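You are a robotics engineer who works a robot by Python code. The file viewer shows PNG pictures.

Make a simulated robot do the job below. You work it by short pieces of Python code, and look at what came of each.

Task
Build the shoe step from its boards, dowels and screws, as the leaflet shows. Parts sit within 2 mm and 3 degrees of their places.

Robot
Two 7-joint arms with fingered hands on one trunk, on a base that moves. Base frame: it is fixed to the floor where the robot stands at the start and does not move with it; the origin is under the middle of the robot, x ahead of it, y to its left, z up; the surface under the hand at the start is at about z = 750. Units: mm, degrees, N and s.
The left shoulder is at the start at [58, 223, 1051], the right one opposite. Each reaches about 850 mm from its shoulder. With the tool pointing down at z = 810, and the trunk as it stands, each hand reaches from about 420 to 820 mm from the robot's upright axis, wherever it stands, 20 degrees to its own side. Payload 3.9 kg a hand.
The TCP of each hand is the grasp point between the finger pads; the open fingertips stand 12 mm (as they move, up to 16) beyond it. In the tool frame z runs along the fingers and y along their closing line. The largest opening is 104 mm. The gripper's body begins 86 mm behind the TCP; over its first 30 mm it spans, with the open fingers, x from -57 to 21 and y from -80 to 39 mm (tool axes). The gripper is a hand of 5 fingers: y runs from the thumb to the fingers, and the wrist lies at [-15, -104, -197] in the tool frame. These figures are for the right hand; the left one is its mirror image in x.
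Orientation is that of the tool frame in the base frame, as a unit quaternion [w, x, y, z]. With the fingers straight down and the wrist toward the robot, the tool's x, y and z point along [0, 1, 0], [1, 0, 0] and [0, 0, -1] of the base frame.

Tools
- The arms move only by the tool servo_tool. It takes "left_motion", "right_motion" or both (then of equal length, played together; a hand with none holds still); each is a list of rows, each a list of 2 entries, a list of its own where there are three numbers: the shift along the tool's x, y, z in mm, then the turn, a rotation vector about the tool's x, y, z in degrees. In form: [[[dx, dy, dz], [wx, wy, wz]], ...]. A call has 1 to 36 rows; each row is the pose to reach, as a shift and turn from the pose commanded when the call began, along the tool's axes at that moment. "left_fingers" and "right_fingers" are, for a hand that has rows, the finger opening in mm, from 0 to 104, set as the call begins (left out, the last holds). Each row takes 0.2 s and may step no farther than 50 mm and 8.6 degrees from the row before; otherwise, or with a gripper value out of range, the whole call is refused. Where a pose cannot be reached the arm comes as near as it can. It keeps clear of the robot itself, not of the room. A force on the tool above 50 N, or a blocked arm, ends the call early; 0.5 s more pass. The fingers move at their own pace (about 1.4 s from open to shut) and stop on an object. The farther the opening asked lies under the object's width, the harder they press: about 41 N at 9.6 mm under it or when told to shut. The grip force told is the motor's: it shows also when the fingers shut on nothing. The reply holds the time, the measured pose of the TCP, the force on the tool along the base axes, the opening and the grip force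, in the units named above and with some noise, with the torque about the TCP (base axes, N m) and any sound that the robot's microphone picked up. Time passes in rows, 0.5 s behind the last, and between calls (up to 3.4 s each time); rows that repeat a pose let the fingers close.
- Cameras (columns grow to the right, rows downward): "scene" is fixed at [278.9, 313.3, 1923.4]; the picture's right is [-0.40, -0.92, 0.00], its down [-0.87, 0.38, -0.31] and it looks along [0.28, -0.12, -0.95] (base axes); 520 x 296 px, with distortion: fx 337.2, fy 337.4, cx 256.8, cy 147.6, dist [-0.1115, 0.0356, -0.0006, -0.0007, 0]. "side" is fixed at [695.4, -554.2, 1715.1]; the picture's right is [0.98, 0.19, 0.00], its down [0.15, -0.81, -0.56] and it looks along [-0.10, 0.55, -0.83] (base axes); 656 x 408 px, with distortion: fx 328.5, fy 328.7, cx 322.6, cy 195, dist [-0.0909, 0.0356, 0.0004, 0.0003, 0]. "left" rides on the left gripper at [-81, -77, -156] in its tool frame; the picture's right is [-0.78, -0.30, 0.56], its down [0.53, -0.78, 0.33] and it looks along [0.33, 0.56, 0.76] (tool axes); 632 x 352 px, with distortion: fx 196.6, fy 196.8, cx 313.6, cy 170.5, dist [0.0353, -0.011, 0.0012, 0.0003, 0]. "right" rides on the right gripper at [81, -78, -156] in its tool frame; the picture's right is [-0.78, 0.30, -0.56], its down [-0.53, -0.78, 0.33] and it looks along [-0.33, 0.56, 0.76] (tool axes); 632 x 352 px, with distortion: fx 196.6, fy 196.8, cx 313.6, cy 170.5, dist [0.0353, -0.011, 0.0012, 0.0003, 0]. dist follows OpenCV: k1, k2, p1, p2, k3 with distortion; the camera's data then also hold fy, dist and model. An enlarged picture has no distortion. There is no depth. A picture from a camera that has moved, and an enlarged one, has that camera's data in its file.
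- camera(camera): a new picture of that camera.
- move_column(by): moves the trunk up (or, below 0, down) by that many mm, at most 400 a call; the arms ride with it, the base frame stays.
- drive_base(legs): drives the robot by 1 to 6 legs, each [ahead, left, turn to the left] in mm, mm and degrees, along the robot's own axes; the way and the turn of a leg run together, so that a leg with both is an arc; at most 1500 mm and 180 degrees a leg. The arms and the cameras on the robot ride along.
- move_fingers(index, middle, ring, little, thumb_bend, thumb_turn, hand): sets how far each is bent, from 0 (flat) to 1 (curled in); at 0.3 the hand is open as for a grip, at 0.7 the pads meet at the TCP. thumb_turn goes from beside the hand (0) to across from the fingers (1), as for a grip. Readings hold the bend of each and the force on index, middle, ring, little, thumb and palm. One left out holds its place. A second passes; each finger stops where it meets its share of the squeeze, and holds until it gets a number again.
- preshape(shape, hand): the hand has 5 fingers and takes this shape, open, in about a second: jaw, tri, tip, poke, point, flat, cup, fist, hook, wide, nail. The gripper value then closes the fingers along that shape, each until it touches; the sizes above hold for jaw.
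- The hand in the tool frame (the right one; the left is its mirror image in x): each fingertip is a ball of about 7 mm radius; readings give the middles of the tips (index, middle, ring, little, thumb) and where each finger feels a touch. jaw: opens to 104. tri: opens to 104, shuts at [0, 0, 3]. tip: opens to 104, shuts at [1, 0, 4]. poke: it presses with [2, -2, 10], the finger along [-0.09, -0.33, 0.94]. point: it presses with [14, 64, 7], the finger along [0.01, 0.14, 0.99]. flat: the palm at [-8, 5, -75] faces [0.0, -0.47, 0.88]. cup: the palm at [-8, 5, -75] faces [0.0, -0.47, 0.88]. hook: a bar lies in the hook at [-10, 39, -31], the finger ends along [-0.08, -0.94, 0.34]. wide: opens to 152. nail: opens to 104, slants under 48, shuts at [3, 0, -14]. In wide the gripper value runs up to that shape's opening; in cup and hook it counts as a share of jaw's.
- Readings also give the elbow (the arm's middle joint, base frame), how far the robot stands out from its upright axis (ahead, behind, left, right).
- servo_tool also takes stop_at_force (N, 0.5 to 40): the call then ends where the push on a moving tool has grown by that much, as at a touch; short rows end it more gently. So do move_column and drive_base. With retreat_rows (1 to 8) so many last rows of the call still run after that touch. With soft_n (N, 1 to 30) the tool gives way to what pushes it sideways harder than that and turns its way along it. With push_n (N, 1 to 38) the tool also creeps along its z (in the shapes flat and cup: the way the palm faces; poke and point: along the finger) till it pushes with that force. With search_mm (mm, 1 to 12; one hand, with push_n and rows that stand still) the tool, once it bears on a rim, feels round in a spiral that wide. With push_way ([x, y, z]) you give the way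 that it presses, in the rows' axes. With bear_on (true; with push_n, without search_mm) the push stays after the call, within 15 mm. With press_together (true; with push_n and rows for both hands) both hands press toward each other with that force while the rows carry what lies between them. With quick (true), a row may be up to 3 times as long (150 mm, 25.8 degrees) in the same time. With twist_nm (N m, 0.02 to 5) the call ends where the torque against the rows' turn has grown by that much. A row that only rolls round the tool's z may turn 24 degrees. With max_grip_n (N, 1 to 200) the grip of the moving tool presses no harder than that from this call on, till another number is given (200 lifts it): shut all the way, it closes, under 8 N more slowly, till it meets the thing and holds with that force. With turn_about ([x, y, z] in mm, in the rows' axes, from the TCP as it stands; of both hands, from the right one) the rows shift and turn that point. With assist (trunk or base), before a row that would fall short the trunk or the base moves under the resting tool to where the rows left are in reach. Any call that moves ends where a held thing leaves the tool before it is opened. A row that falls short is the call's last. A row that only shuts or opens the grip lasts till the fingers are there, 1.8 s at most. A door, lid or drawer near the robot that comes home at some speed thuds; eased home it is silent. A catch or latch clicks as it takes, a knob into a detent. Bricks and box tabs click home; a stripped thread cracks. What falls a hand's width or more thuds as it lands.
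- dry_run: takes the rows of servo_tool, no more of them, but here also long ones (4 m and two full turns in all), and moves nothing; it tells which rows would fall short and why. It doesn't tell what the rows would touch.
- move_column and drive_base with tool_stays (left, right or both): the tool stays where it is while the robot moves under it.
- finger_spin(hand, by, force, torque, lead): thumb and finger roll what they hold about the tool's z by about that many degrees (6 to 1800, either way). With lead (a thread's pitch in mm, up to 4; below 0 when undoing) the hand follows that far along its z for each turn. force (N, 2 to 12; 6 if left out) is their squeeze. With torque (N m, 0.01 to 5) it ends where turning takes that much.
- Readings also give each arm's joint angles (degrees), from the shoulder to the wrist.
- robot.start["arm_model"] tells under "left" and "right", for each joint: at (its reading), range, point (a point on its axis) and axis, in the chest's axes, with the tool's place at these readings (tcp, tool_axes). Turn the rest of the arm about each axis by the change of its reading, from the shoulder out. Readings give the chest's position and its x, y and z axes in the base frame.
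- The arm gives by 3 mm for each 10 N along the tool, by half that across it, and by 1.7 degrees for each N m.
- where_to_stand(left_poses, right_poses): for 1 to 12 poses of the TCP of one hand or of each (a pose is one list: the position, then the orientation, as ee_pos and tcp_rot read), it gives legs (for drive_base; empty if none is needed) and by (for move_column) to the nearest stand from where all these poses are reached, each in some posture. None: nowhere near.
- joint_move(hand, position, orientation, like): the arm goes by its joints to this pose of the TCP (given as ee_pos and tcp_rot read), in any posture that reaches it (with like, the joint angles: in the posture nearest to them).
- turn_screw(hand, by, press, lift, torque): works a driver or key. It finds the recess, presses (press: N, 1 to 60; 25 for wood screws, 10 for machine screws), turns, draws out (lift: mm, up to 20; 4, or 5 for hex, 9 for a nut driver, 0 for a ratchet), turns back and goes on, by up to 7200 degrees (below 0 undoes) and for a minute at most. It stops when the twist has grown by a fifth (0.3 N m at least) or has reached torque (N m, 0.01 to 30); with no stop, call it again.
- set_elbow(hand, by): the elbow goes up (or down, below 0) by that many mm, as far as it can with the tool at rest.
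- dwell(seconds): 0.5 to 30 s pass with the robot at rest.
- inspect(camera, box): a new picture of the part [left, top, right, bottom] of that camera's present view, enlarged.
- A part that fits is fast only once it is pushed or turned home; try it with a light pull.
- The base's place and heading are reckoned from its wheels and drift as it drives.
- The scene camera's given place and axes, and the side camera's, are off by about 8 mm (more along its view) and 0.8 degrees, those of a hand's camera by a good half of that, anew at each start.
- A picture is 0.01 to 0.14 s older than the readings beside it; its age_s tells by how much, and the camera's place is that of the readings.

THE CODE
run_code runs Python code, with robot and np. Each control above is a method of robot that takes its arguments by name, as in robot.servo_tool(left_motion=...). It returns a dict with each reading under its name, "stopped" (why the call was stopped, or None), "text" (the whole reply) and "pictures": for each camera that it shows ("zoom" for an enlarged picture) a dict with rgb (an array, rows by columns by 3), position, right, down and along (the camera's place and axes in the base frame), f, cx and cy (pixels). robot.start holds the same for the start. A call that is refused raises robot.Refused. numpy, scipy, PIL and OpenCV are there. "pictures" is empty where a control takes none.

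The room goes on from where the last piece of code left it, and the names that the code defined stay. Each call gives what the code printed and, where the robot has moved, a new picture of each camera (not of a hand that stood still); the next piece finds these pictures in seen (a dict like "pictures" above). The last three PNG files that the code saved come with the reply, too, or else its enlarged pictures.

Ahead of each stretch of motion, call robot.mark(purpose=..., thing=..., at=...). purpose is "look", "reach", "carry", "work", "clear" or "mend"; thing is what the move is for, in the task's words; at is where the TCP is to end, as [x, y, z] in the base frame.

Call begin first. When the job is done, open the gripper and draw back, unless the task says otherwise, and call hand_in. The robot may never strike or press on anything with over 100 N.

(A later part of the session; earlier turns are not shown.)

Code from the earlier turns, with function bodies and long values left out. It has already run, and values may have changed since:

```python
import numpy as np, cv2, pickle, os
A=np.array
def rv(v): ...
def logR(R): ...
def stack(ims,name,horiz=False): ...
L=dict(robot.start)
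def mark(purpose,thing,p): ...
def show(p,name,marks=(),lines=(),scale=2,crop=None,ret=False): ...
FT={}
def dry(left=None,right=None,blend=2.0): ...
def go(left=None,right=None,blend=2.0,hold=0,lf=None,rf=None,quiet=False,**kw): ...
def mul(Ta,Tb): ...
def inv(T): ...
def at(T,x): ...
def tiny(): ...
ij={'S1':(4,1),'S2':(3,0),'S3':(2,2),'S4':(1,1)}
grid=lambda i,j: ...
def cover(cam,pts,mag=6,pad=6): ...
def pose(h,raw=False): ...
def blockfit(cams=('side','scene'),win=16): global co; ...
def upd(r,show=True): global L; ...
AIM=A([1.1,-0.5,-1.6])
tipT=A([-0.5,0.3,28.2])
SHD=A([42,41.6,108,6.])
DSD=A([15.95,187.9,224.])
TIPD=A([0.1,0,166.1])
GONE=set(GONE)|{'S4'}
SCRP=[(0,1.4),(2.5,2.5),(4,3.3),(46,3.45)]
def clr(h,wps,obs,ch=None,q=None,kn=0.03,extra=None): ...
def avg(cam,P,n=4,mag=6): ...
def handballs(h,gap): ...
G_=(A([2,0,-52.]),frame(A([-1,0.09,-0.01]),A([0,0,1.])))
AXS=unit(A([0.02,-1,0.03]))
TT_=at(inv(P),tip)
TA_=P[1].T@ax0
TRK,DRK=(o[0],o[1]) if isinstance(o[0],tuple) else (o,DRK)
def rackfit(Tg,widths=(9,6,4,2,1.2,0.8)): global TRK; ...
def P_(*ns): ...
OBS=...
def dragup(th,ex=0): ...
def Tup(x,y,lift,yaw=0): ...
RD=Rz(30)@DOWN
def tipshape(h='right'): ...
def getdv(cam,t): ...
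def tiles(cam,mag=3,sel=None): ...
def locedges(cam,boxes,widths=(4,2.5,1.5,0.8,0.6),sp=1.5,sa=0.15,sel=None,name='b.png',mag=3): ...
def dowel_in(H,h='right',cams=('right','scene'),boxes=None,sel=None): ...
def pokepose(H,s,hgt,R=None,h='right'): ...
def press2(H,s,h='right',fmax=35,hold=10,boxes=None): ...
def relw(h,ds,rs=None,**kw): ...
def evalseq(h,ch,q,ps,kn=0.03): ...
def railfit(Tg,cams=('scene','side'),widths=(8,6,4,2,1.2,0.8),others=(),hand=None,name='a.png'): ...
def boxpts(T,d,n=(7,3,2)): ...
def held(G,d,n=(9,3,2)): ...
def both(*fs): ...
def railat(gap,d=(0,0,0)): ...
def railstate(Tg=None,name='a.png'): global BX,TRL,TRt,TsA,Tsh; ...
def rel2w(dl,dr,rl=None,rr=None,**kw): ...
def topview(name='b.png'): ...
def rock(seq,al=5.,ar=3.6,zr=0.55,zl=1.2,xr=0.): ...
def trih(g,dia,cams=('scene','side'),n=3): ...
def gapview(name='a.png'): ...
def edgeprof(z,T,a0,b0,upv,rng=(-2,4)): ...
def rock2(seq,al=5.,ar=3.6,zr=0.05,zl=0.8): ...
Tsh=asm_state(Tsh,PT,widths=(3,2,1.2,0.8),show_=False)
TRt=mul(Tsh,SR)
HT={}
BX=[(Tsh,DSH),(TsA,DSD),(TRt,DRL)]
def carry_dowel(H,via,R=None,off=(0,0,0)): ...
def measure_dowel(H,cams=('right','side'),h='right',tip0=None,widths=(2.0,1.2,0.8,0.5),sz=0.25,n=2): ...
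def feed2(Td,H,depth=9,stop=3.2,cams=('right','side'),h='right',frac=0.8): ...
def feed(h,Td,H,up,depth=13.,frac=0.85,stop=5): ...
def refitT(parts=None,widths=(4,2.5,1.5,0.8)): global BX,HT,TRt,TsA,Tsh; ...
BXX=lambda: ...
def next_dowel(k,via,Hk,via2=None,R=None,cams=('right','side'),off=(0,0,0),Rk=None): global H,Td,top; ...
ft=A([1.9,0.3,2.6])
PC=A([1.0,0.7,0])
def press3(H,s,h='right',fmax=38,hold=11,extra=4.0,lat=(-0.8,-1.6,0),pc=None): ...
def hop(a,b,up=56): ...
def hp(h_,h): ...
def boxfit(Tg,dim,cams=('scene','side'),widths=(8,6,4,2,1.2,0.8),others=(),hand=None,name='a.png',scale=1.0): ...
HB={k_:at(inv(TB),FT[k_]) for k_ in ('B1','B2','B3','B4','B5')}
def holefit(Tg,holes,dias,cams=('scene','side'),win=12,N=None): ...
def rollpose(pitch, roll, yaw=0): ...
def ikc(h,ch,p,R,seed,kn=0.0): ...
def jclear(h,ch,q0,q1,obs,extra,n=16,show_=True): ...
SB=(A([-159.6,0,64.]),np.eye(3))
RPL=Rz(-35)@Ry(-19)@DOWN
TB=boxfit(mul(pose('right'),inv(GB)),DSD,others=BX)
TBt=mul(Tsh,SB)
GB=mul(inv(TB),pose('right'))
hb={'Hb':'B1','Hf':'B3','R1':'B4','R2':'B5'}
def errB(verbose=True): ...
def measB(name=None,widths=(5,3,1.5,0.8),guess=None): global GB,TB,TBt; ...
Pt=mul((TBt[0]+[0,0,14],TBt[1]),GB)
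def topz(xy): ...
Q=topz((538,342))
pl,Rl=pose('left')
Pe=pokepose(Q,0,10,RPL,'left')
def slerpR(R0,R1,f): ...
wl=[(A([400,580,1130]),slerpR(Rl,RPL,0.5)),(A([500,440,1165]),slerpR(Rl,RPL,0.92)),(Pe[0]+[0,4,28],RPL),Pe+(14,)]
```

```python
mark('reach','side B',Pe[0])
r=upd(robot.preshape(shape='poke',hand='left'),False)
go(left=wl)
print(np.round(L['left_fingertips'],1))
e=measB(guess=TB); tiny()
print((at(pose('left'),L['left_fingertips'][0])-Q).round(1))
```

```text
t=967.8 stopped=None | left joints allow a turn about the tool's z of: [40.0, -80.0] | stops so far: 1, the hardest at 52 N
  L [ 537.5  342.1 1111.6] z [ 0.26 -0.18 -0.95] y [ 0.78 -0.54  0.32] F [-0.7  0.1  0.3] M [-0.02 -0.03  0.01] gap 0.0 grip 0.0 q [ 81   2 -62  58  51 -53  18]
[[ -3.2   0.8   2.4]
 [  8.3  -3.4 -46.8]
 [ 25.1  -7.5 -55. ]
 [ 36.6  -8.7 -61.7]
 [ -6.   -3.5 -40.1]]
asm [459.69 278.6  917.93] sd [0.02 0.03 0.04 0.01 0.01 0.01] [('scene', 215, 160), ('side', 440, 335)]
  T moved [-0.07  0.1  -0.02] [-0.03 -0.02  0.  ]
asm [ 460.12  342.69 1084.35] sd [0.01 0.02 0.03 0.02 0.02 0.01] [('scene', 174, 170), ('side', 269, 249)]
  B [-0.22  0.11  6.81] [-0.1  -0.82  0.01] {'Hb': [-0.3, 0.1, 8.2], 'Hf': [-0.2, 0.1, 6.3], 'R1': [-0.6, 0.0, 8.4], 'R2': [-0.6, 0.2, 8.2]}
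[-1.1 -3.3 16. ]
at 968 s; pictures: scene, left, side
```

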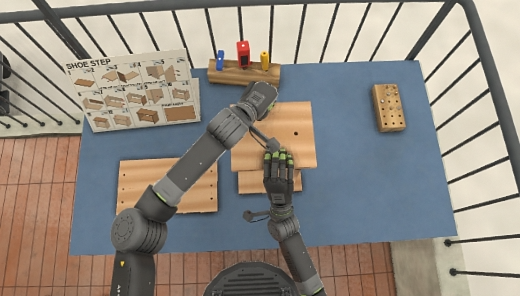

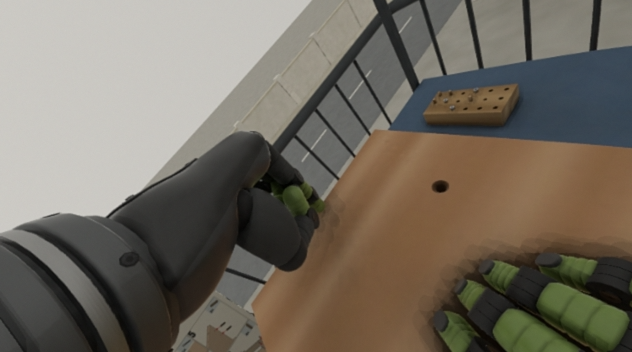

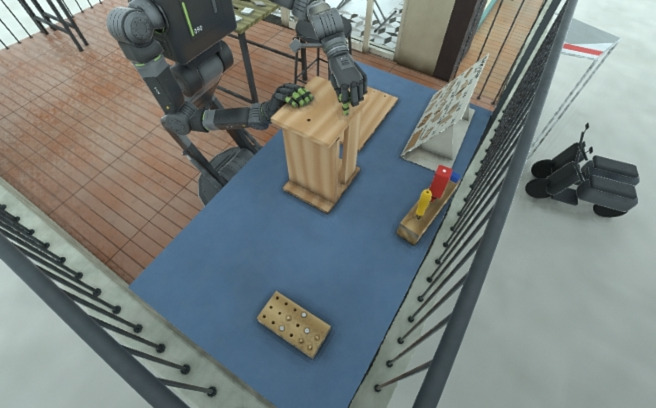

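```python
mark('work','side B',Q)
fs=np.arange(1,7)/6
dl=[(0,0,-8)]+[(-0.5*f,0.5*f,-8-21*f) for f in fs]; dr=[(0,0,0)]+[(0,0,-9*f) for f in fs]; rr=[(0,0,0)]+[(0,0.6*f,0) for f in fs]
r=rel2w(dl+[dl[-1]]*2,dr+[dr[-1]]*2,None,rr+[rr[-1]]*2)
e=measB(guess=(TB[0]-[0,0,3],TB[1])); tiny()
```

```text
t=970.0 stopped=None | left joints allow a turn about the tool's z of: [40.0, -80.0] | right joints allow a turn about the tool's z of: [30.0, -210.0] | stops so far: 1, the hardest at 52 N
  L [ 536.   344.4 1096.8] z [ 0.28 -0.2  -0.94] y [ 0.77 -0.54  0.34] F [ 0.7  2.3 19.5] M [-0.16 -0.07  0.02] gap 0.0 grip 0.0 q [ 78   3 -62  60  49 -51  19]
  R [ 415.8  344.3 1079.8] z [ 0.99 -0.08  0.12] y [-0.1   0.22  0.97] F [ 3.7  0.9 10.5] M [-0.08  0.15  0.03] gap 6.1 grip 40.9 q [  9   2 -21  96  27  33 -46]
asm [459.69 278.57 917.93] sd [0.03 0.03 0.04 0.01 0.01 0.01] [('scene', 214, 157), ('side', 428, 322)]
  T moved [ 0.   -0.04 -0.  ] [0.01 0.   0.  ]
asm [ 460.13  342.63 1082.27] sd [0.01 0.02 0.03 0.02 0.02 0.01] [('scene', 178, 175), ('side', 273, 241)]
  B [-0.21  0.13  4.72] [ 0.03 -0.2   0.01] {'Hb': [-0.3, 0.2, 5.3], 'Hf': [-0.3, 0.2, 4.8], 'R1': [-0.7, 0.1, 5.5], 'R2': [-0.7, 0.2, 5.5]}
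at 970 s; pictures: scene, left, side
```

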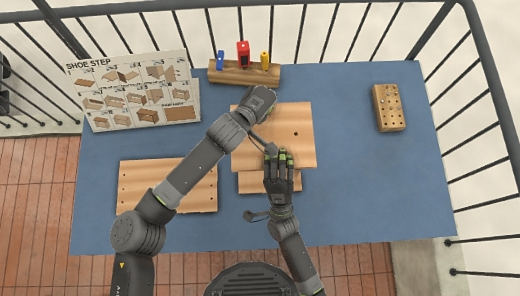

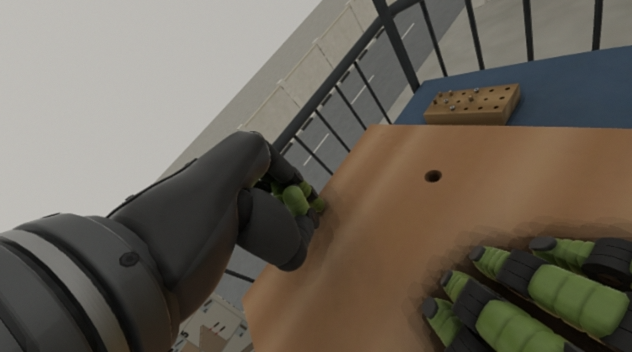

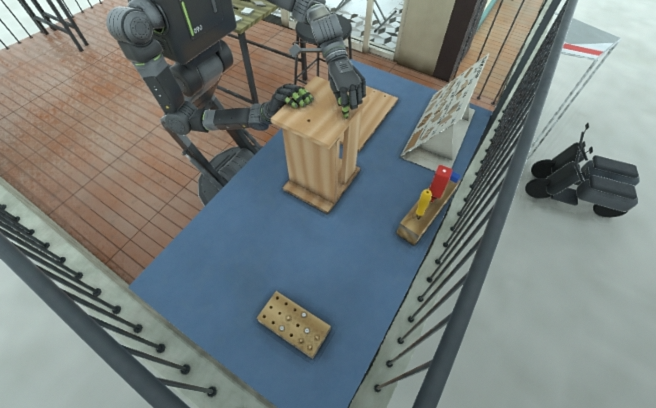

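```python
fs=np.arange(1,7)/6
dl=[(0.5*f,-1.0*f,-20*f) for f in fs]; dr=[(0.8*f,0,-12*f) for f in fs]; rr=[(0,0.2*f,0) for f in fs]
r=rel2w(dl+[dl[-1]]*2,dr+[dr[-1]]*2,None,rr+[rr[-1]]*2)
e=measB(guess=(TB[0]-[0,0,3],TB[1])); tiny()
```

```text
t=971.7 stopped=None | left joints allow a turn about the tool's z of: [40.0, -80.0] | right joints allow a turn about the tool's z of: [30.0, -210.0] | stops so far: 1, the hardest at 52 N
  L [ 534.9  343.8 1094.8] z [ 0.3  -0.21 -0.93] y [ 0.76 -0.53  0.37] F [ 0.3  5.5 39.5] M [-0.3  -0.19  0.05] gap 0.0 grip 0.0 q [ 77   4 -62  60  48 -49  19]
  R [ 415.8  342.4 1074.5] z [ 0.99 -0.09  0.13] y [-0.11  0.22  0.97] F [ 7.3 -0.  19. ] M [-0.31  0.03 -0.05] gap 6.3 grip 40.8 q [ 10   2 -21  94  27  35 -46]
asm [459.76 278.42 917.9 ] sd [0.02 0.03 0.04 0.01 0.01 0.01] [('scene', 220, 166), ('side', 427, 331)]
  T moved [ 0.08 -0.14 -0.02] [ 0.05  0.03 -0.  ]
asm [ 460.2   342.58 1079.37] sd [0.01 0.01 0.03 0.02 0.02 0.01] [('scene', 178, 172), ('side', 272, 246)]
  B [-0.32  0.37  1.79] [-0.05 -0.07  0.01] {'Hb': [-0.5, 0.4, 2.3], 'Hf': [-0.4, 0.4, 2.0], 'R1': [-0.8, 0.3, 2.4], 'R2': [-0.8, 0.5, 2.3]}
at 972 s; pictures: scene, right, left, side
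```

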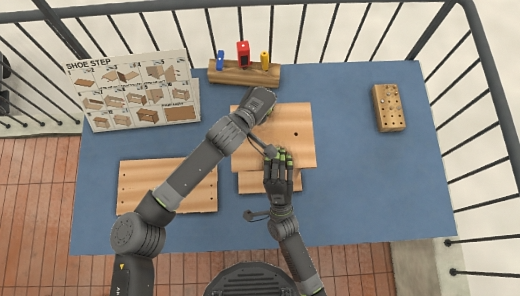

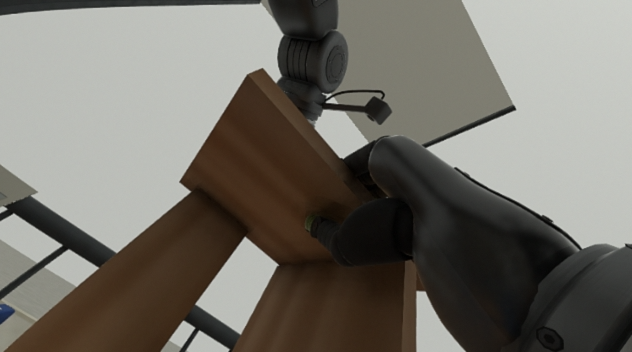

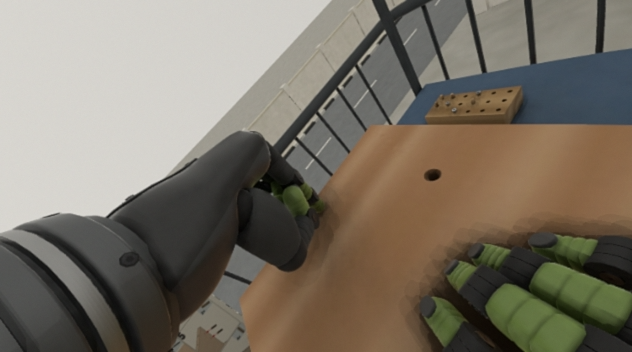

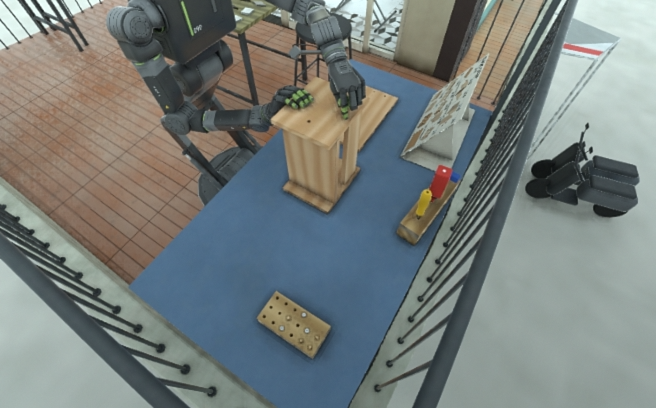

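```python
fs=np.arange(1,5)/4
dl=[(0.3*f,-1.2*f,-7*f) for f in fs]; dr=[(3.0*f,0,-12.5*f) for f in fs]
r=rel2w(dl+[dl[-1]]*3,dr+[dr[-1]]*3)
e=measB(guess=(TB[0]-[0,0,1.5],TB[1])); tiny()
```

```text
t=973.2 stopped=None | left joints allow a turn about the tool's z of: [40.0, -80.0] | right joints allow a turn about the tool's z of: [30.0, -240.0] | stops so far: 1, the hardest at 52 N
  L [ 537.1  343.5 1092.5] z [ 0.31 -0.22 -0.93] y [ 0.76 -0.53  0.38] F [-0.1  8.  45.8] M [-0.34 -0.25  0.  ] gap 0.0 grip 0.0 q [ 77   4 -62  60  48 -48  19]
  R [ 416.5  342.4 1069.9] z [ 0.99 -0.09  0.14] y [-0.12  0.22  0.97] F [ 3.7 -2.3 32.3] M [-0.4   0.15 -0.07] gap 7.0 grip 41.6 q [ 10   2 -22  92  26  37 -45]
asm [459.63 278.32 917.84] sd [0.03 0.04 0.04 0.02 0.01 0.01] [('scene', 221, 166), ('side', 425, 328)]
  T moved [-0.13 -0.11 -0.06] [ 0.03 -0.03 -0.01]
asm [ 460.21  342.17 1077.75] sd [0.01 0.02 0.03 0.02 0.02 0.01] [('scene', 175, 170), ('side', 265, 233)]
  B [-0.09  0.14  0.2 ] [-0.03 -0.07 -0.02] {'Hb': [-0.3, 0.2, 0.7], 'Hf': [-0.2, 0.2, 0.4], 'R1': [-0.6, 0.1, 0.8], 'R2': [-0.6, 0.2, 0.7]}
at 973 s; pictures: scene, right, side
```

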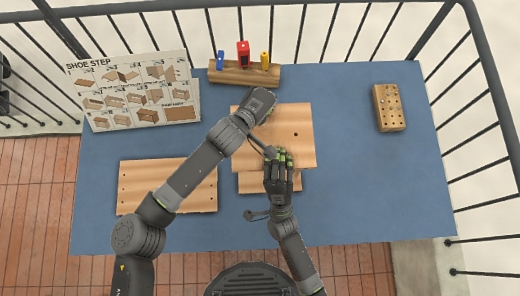

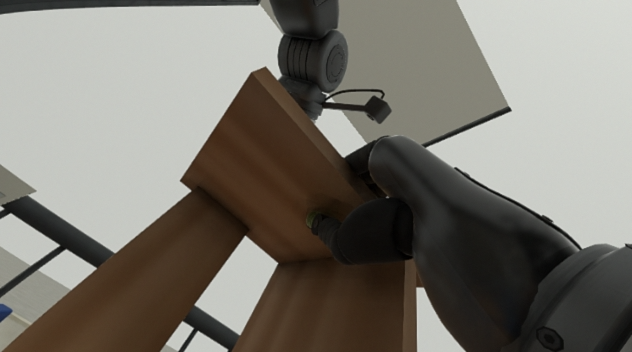

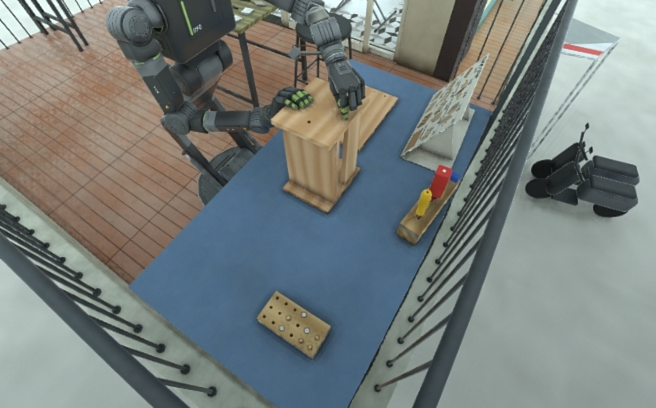

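```python
ims=[]
for c,P in (('side',at(TRt,[-151,0,0])),('side',HT['Hb']+[20,0,0]),('right',HT['R1']+[-8,20,0]),('right',HT['Hf']+[0,8,0])):
    z=avg(c,P,2,6); im=show(z,None,scale=1.0); ims.append(im.resize((640,380)))
stack([stack(ims[:2],'t.png',True),stack(ims[2:],'t.png',True)],'a.png'); tiny()
```

```text
at 973 s; pictures: a.png
```

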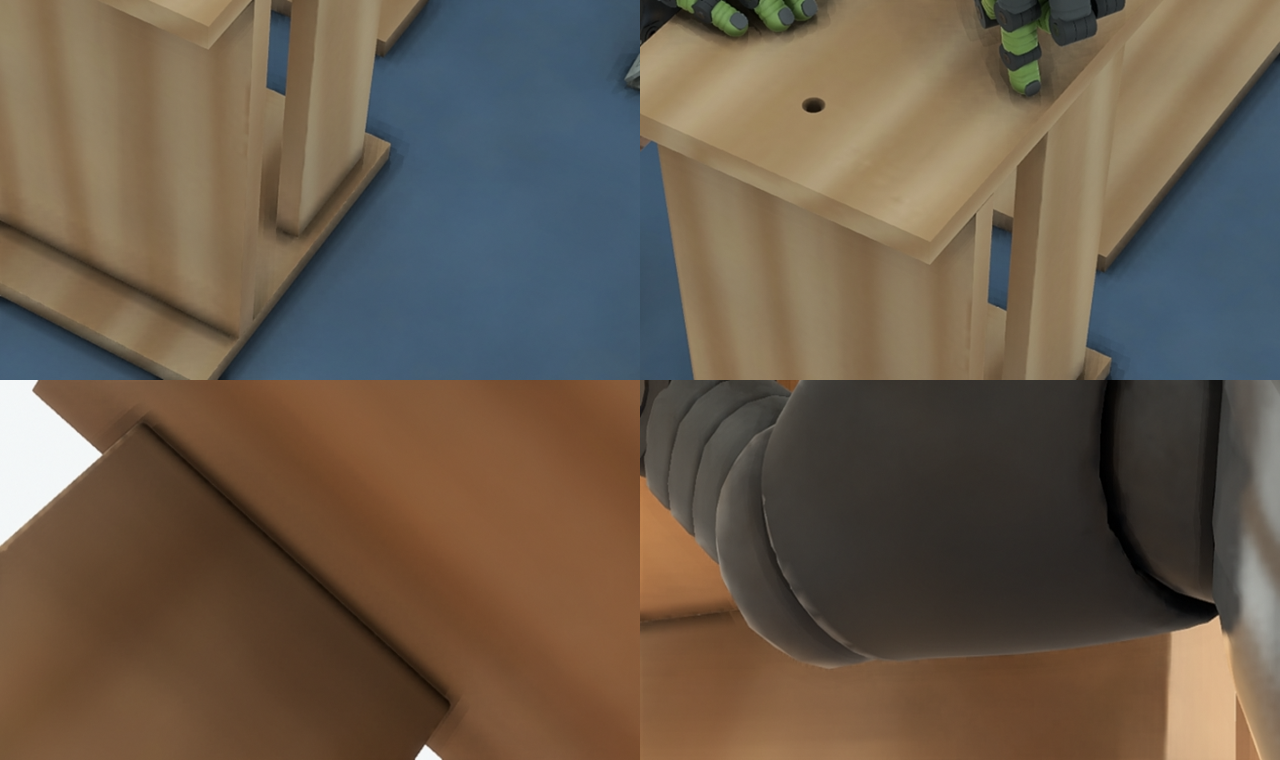

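```python
mark('work','side B',A([537,395,1092.]))
# left: unload, hop 52 mm along the rail, press again; right eases a little meanwhile
dl=[(0,1,14),(0,2,30),(0,4,46),(-1,20,50),(-1,42,50),(-1,54,44),(-1,54,34),(-1,53.5,24),(-1,53,14),(-0.5,52.5,7),(0,51.5,2),(0,51,0.5),(0,51,0.5),(0,51,0.5)]
dr=[(0,0,3),(0,0,6)]+[(0,0,8)]*6+[(0,0,6),(0,0,4),(0,0,3),(0,0,2),(0,0,2),(0,0,2)]
r=rel2w(dl,dr)
e=measB(guess=TB); tiny()
```

```text
t=976.5 stopped=None | left joints allow a turn about the tool's z of: [50.0, -90.0] | right joints allow a turn about the tool's z of: [30.0, -240.0] | stops so far: 1, the hardest at 52 N
  L [ 534.3  394.6 1093.6] z [ 0.3  -0.21 -0.93] y [ 0.76 -0.53  0.37] F [-1.9  8.2 44.4] M [-0.31 -0.12 -0.02] gap 0.0 grip 0.1 q [ 75  11 -60  66  51 -50  16]
  R [ 415.4  342.3 1068.8] z [ 0.99 -0.09  0.13] y [-0.11  0.22  0.97] F [ 3.1 -2.2 27.8] M [-0.38  0.13 -0.04] gap 7.2 grip 41.2 q [ 10   2 -22  92  26  36 -45]
asm [459.69 278.31 917.77] sd [0.03 0.04 0.04 0.01 0.01 0.01] [('scene', 216, 169), ('side', 430, 324)]
  T moved [ 0.06 -0.   -0.07] [-0.02  0.   -0.02]
asm [ 460.23  342.3  1077.55] sd [0.01 0.02 0.02 0.01 0.02 0.01] [('scene', 191, 184), ('side', 280, 258)]
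  B [-0.17  0.2   0.1 ] [-0.08 -0.02 -0.01] {'Hb': [-0.3, 0.2, 0.6], 'Hf': [-0.3, 0.2, 0.5], 'R1': [-0.7, 0.1, 0.6], 'R2': [-0.7, 0.3, 0.5]}
at 977 s; pictures: scene, left, side
```

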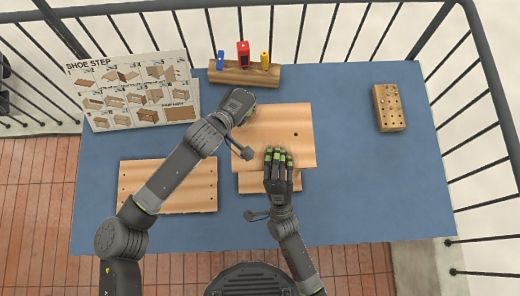

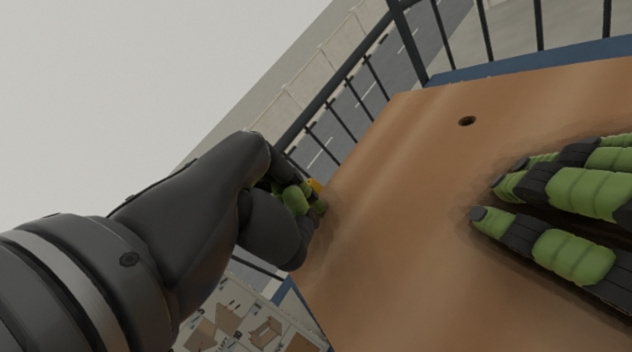

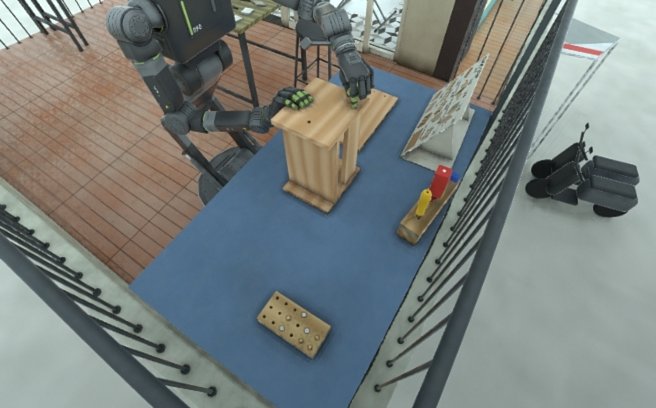

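```python
P_('fitdriver','bodyfit','drvpose','tipmove','hextip','hexfrom','close2','racktip','rackfit','burst','step','twist')
z=cover('scene',[A([650,593,750.]),A([650,1012,750.]),A([800,593,1000.]),A([800,1012,1000.])],6,pad=4)
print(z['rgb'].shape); show(z,'a.png',scale=1.5)
```

```text
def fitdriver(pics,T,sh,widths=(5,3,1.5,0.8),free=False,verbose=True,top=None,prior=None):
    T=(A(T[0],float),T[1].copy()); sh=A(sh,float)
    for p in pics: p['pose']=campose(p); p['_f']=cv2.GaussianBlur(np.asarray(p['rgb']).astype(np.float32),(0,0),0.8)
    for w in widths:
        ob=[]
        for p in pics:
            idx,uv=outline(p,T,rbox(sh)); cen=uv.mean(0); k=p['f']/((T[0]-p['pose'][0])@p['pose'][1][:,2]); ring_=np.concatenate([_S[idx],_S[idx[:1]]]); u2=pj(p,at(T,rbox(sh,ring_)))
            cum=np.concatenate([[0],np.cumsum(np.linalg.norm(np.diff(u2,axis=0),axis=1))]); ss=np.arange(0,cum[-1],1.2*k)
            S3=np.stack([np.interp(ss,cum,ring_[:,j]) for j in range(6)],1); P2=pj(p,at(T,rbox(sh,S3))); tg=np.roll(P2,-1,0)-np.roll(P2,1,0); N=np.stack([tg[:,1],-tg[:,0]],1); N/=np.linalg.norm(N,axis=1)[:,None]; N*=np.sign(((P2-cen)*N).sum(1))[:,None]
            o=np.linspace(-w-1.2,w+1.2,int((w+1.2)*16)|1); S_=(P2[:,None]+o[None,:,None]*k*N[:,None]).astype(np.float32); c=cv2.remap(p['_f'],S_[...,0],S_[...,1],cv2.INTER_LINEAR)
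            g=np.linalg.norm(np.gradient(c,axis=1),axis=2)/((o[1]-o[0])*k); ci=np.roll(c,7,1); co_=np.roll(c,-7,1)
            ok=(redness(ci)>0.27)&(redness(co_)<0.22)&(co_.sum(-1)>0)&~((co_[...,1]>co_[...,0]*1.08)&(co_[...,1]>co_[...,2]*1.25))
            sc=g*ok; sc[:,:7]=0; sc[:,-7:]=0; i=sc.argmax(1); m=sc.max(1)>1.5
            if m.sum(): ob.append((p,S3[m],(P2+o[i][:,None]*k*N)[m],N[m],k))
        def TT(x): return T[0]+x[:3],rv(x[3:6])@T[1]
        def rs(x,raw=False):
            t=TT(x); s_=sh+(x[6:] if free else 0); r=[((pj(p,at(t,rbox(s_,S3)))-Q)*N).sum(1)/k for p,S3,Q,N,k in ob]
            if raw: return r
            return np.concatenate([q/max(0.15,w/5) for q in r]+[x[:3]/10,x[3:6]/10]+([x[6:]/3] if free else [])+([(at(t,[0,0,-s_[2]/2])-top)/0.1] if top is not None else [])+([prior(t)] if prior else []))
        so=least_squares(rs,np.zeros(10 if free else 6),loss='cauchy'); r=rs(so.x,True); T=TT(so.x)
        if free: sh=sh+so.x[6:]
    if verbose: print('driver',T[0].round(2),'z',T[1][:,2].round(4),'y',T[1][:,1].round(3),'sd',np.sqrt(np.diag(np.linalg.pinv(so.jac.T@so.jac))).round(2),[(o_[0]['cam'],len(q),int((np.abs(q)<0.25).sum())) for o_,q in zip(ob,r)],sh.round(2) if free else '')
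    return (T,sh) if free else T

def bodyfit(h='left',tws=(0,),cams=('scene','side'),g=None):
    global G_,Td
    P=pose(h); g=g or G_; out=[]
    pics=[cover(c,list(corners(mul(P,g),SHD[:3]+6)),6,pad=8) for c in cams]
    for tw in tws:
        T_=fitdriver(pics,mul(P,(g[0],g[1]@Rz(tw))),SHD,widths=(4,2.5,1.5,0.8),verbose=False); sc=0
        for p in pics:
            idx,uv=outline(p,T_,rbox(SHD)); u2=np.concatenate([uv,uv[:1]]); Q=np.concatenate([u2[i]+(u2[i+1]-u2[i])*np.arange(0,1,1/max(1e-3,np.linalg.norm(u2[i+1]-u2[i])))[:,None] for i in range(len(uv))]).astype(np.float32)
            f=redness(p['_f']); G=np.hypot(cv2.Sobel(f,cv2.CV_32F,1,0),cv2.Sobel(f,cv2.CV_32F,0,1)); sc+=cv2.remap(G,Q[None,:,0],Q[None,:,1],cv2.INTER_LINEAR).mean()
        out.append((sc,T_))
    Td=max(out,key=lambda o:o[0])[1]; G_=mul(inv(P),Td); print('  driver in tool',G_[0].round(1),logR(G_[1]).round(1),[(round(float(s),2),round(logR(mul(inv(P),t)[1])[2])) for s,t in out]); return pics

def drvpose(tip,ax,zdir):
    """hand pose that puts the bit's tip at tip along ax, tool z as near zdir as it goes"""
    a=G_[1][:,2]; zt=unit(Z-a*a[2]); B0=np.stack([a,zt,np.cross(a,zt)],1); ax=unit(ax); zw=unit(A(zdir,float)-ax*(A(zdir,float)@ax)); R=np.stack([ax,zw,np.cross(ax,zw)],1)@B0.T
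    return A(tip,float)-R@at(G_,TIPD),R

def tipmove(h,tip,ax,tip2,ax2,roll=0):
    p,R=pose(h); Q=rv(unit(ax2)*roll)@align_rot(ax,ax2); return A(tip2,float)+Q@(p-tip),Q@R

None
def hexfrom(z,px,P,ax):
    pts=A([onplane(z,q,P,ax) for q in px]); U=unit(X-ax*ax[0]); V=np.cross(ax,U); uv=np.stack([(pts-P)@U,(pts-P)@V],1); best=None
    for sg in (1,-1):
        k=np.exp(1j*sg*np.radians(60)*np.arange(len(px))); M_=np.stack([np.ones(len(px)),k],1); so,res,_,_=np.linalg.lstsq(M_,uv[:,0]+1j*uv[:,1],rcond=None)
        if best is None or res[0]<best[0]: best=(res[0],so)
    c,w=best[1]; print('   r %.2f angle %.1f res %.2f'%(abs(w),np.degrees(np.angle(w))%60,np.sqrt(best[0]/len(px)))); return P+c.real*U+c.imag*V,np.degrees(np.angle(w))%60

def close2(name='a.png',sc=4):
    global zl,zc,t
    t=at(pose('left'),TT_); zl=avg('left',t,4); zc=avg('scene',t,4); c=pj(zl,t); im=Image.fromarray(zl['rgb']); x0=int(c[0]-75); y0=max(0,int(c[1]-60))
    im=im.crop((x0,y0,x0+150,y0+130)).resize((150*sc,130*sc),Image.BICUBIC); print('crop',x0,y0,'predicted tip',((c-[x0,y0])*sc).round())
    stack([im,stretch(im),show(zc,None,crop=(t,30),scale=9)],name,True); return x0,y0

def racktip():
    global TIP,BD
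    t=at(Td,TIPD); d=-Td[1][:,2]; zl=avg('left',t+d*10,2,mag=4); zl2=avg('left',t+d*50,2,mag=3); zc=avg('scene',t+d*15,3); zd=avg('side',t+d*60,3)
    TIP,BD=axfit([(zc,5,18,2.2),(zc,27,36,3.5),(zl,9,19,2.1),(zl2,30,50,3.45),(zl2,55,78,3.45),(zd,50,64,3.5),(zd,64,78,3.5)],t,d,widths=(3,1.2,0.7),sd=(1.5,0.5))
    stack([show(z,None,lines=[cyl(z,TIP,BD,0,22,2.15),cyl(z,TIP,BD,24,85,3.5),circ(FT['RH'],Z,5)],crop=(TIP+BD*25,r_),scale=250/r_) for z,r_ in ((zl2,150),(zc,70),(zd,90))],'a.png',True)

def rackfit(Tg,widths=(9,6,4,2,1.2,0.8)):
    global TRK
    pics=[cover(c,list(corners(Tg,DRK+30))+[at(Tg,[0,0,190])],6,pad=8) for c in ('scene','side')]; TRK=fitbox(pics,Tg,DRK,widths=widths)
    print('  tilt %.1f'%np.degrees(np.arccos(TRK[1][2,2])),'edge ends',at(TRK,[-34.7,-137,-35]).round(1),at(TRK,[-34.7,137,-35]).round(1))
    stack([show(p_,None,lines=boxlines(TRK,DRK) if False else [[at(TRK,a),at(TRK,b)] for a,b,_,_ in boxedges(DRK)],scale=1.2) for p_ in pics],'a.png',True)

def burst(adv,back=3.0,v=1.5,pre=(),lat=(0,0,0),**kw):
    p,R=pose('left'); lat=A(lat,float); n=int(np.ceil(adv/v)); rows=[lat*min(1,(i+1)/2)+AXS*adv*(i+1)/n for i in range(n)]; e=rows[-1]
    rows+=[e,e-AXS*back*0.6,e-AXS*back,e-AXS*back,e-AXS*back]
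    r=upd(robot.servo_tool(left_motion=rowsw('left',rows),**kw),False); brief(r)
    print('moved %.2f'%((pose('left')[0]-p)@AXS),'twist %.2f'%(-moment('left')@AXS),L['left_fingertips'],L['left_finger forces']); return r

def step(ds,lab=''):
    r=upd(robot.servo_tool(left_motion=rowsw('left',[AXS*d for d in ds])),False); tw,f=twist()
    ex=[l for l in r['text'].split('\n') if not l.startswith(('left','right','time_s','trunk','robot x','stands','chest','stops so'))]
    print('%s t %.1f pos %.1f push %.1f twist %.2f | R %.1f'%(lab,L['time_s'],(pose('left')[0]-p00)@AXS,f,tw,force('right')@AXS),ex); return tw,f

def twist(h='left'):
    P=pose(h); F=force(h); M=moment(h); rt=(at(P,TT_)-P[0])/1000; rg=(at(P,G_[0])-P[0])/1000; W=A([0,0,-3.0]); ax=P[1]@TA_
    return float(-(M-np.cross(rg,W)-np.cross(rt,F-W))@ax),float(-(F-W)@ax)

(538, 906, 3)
at 977 s; pictures: a.png
```

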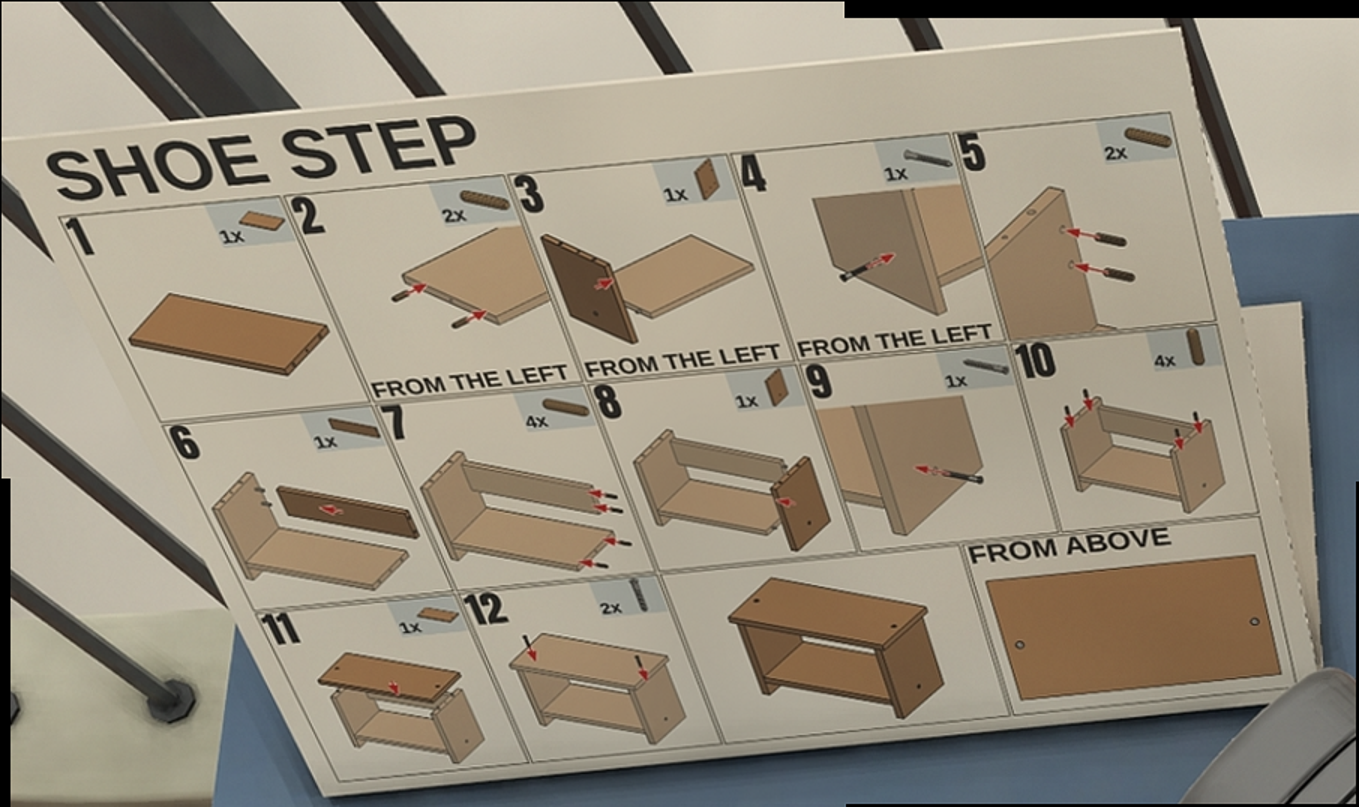

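```python
import types
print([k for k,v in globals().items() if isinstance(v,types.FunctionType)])
print(G_,logR(G_[1]),TT_,TA_,TIPD,SHD,AXS)
print({k:FT[k].round(1) for k in FT if k[0] in 'SR'})
P_('next_dowel','grab','carry_dowel','blockfit','grid')
```

```text
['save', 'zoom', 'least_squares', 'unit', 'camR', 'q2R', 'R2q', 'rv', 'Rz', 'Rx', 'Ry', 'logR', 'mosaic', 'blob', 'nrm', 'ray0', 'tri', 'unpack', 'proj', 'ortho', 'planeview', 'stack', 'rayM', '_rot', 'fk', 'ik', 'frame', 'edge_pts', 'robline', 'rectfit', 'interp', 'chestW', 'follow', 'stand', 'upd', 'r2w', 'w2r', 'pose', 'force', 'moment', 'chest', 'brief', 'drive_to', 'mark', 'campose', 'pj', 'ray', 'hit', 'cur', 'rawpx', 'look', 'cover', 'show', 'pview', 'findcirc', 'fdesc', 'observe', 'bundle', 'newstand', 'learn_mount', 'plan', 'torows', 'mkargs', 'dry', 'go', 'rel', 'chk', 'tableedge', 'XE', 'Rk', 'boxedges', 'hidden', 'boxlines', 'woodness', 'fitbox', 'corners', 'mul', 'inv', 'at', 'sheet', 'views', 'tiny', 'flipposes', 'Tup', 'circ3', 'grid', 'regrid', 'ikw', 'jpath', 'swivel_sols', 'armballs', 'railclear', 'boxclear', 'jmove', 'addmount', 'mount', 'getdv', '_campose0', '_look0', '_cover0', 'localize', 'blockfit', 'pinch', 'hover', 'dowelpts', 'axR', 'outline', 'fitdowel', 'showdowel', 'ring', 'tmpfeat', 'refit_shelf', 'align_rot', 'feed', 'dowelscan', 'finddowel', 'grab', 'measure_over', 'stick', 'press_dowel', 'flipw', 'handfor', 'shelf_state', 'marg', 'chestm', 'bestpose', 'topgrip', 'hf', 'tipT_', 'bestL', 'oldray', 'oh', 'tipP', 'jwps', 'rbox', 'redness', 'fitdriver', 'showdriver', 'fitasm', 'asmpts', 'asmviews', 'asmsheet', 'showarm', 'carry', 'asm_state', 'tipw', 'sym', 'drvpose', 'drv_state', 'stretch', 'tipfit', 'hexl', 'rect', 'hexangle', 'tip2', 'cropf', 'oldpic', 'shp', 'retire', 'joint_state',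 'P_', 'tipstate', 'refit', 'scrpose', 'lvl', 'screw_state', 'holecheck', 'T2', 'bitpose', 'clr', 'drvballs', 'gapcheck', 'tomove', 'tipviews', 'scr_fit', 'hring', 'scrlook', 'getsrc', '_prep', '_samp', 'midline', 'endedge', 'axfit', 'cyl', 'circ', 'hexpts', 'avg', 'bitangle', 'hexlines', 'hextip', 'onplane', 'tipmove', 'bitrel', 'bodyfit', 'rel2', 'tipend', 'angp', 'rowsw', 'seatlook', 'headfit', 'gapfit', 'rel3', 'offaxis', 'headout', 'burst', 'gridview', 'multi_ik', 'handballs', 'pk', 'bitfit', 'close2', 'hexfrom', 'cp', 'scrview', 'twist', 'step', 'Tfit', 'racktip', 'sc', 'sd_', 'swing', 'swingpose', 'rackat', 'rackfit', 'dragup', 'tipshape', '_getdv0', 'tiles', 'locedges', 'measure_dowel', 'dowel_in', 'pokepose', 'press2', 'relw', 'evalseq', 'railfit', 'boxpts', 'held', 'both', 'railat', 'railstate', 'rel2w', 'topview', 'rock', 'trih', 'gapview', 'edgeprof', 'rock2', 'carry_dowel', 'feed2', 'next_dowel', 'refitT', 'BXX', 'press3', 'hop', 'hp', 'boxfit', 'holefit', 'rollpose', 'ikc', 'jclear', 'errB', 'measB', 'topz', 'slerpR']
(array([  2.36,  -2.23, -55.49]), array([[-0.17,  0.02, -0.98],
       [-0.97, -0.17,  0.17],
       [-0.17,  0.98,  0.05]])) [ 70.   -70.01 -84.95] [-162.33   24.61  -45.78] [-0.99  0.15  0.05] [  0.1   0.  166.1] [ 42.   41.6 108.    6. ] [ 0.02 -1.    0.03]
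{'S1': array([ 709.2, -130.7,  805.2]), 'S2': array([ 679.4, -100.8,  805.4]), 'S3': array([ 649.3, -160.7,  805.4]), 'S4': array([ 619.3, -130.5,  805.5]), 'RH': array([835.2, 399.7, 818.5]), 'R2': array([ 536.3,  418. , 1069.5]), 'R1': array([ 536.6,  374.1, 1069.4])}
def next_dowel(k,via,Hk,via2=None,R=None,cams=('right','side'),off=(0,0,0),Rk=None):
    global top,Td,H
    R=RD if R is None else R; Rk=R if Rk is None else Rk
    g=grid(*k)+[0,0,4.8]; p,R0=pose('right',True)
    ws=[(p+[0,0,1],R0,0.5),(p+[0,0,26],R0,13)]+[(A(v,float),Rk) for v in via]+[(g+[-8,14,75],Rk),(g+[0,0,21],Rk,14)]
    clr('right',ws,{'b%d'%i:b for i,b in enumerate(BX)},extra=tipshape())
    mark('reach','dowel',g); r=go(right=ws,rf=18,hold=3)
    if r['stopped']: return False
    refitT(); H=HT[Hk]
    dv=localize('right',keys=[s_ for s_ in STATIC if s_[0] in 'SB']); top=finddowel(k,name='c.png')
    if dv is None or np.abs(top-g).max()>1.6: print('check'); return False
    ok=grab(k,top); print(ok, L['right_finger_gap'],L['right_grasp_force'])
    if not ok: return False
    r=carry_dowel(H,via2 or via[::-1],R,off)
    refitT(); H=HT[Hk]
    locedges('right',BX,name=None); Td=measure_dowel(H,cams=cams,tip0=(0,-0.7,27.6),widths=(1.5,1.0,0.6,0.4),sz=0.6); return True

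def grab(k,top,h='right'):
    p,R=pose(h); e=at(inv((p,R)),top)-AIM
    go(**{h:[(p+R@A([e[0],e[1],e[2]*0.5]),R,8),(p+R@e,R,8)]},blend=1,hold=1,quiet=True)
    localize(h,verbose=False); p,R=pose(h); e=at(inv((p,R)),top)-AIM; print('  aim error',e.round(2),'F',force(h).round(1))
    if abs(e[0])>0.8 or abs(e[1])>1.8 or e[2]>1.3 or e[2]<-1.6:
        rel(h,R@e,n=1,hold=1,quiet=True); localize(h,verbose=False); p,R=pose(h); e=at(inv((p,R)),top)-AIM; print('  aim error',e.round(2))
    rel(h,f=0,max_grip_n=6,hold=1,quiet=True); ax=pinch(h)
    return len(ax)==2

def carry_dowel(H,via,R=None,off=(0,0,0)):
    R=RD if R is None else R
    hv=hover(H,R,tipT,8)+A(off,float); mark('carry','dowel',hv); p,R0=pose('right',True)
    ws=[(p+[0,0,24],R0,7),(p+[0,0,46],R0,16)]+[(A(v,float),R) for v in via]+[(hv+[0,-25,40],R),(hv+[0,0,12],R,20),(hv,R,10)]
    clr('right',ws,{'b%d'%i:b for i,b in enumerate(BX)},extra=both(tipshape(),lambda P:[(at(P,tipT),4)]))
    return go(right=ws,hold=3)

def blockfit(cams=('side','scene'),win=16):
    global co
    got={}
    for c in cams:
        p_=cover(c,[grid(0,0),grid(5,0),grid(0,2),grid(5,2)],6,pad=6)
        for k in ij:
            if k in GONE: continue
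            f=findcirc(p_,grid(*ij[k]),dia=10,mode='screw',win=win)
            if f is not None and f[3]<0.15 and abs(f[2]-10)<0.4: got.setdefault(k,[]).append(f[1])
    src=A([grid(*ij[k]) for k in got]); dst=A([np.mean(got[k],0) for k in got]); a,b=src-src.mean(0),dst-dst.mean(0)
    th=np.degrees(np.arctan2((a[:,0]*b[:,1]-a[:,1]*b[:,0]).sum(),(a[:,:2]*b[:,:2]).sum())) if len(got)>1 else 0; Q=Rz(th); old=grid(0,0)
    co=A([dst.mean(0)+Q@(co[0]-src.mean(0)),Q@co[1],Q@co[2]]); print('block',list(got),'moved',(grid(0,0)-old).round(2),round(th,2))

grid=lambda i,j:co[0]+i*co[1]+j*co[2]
at 977 s; pictures: none, as the robot has not moved
```

```python
P_('pinch','hover','localize','tipshape','armballs','drvballs','chestm','screw_state','scr_fit','axfit','headfit','scrview','showarm','follow')
print(AIM,tipT,RD,GONE,ij,[grid(*k).round(1) for k in ((2,1),(4,2),(5,1),(5,2))])
blockfit(); rackfit(TRK)
z1=cover('side',[grid(0,0),grid(5,0),grid(0,2),grid(5,2)],6,pad=10); z2=avg('scene',A([835,415,930.]),2,6); z3=avg('side',A([835,415,910.]),2,6)
stack([show(z1,None,scale=1.2),show(z2,None,scale=1.2),show(z3,None,scale=1.0)],'a.png',True)
```

```text
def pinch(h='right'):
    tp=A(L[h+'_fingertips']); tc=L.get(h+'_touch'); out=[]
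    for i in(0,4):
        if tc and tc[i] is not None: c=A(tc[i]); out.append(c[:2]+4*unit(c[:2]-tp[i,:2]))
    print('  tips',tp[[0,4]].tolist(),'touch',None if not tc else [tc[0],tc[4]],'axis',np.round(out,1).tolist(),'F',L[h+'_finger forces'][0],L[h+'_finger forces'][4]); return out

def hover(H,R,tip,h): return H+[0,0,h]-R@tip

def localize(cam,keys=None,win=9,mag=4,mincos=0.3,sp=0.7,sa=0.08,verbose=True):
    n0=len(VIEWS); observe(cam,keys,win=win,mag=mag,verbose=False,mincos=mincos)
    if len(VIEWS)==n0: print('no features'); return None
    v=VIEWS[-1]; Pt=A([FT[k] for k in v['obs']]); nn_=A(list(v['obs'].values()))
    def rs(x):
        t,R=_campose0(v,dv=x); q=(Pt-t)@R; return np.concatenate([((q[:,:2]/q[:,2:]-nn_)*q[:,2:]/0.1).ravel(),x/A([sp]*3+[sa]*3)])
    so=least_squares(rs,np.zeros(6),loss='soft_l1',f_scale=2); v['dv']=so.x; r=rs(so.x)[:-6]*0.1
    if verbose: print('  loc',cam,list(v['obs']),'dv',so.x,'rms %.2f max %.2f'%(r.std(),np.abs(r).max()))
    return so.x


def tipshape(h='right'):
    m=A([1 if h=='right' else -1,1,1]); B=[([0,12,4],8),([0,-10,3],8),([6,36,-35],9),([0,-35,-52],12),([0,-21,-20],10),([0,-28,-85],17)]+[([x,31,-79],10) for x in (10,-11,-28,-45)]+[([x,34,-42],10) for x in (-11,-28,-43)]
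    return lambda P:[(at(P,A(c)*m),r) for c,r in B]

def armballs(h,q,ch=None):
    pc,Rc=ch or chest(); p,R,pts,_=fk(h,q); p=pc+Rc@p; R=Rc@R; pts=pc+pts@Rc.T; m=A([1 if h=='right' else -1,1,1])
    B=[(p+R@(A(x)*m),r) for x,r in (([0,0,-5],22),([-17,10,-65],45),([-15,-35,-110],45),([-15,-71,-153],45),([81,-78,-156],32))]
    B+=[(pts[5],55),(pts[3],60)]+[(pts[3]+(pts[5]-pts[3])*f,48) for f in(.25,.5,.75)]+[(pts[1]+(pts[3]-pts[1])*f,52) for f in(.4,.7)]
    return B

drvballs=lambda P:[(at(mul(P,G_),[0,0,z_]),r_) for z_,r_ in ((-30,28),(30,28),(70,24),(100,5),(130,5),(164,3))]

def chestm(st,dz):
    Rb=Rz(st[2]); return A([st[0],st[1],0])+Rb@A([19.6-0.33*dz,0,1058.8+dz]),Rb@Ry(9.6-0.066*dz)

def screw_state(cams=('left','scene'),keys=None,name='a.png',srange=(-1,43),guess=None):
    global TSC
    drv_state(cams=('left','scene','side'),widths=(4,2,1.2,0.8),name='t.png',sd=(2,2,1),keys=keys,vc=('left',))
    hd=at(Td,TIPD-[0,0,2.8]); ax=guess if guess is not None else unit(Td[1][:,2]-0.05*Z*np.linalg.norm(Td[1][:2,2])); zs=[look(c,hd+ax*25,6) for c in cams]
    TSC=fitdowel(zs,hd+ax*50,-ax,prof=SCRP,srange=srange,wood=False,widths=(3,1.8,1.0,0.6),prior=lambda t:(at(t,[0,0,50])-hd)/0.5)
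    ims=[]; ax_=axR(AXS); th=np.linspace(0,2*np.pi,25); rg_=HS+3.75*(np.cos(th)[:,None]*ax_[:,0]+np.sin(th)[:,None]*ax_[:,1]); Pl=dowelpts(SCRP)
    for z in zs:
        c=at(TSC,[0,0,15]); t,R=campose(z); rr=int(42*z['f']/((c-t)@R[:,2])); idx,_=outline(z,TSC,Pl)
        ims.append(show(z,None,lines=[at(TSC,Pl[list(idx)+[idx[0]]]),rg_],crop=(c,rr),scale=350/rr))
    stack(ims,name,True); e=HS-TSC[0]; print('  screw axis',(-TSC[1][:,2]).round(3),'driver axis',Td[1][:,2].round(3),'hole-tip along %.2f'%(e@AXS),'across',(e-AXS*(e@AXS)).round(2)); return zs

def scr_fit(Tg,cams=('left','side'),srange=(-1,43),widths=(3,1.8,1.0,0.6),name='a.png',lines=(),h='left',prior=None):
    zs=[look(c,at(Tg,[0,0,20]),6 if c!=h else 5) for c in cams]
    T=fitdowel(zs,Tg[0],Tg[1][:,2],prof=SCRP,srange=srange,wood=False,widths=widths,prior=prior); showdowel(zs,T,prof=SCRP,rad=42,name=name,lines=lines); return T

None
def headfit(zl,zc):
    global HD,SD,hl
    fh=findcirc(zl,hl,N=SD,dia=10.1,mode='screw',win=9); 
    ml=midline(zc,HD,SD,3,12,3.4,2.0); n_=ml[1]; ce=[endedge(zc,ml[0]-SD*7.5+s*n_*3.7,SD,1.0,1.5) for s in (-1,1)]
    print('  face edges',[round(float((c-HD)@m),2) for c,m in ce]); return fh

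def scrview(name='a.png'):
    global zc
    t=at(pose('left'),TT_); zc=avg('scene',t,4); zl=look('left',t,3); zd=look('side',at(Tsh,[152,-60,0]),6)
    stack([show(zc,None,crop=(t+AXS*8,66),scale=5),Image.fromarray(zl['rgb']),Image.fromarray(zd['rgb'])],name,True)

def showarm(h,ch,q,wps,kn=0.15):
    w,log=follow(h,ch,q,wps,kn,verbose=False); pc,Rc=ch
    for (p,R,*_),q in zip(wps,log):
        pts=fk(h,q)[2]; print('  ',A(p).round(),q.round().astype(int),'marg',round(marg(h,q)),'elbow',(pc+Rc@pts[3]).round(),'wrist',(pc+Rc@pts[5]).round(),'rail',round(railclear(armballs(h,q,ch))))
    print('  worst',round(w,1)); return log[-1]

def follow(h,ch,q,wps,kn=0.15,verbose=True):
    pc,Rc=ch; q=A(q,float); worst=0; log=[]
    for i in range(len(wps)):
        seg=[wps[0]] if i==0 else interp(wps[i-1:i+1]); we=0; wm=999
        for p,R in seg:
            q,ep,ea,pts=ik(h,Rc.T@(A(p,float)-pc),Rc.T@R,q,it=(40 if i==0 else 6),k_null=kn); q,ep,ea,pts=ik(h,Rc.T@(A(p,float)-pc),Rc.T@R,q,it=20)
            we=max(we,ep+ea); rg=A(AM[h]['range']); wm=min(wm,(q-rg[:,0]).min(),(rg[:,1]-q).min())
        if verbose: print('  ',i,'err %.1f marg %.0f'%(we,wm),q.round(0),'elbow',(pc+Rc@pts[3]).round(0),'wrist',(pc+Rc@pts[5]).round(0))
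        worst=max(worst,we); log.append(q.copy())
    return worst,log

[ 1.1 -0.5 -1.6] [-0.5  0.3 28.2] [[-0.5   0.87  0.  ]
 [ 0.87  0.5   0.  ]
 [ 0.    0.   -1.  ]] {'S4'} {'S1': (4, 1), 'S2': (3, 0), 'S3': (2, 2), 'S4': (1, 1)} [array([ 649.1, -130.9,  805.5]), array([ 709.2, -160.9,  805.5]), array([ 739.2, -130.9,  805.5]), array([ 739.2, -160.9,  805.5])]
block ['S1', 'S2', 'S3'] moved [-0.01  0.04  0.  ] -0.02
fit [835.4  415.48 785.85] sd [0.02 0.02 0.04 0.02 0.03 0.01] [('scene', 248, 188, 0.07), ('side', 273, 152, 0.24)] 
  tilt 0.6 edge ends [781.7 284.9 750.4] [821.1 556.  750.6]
at 977 s; pictures: none, as the robot has not moved
```

```python
z1=cover('side',[grid(0,0),grid(5,0),grid(0,2),grid(5,2)],6,pad=10); z2=avg('scene',A([835,415,930.]),2,6); z3=avg('side',A([835,415,910.]),2,6)
im=stack([show(z1,None,scale=1.2),show(z2,None,scale=1.2),show(z3,None,scale=1.0)],'c.png',True); print(im.size, SCRP)
```

```text
(2099, 531) [(0, 1.4), (2.5, 2.5), (4, 3.3), (46, 3.45)]
at 977 s; pictures: none, as the robot has not moved
```

```python
im.resize((1600,int(531*1600/2099))).save('b.png')
```

```text
at 977 s; pictures: b.png
```

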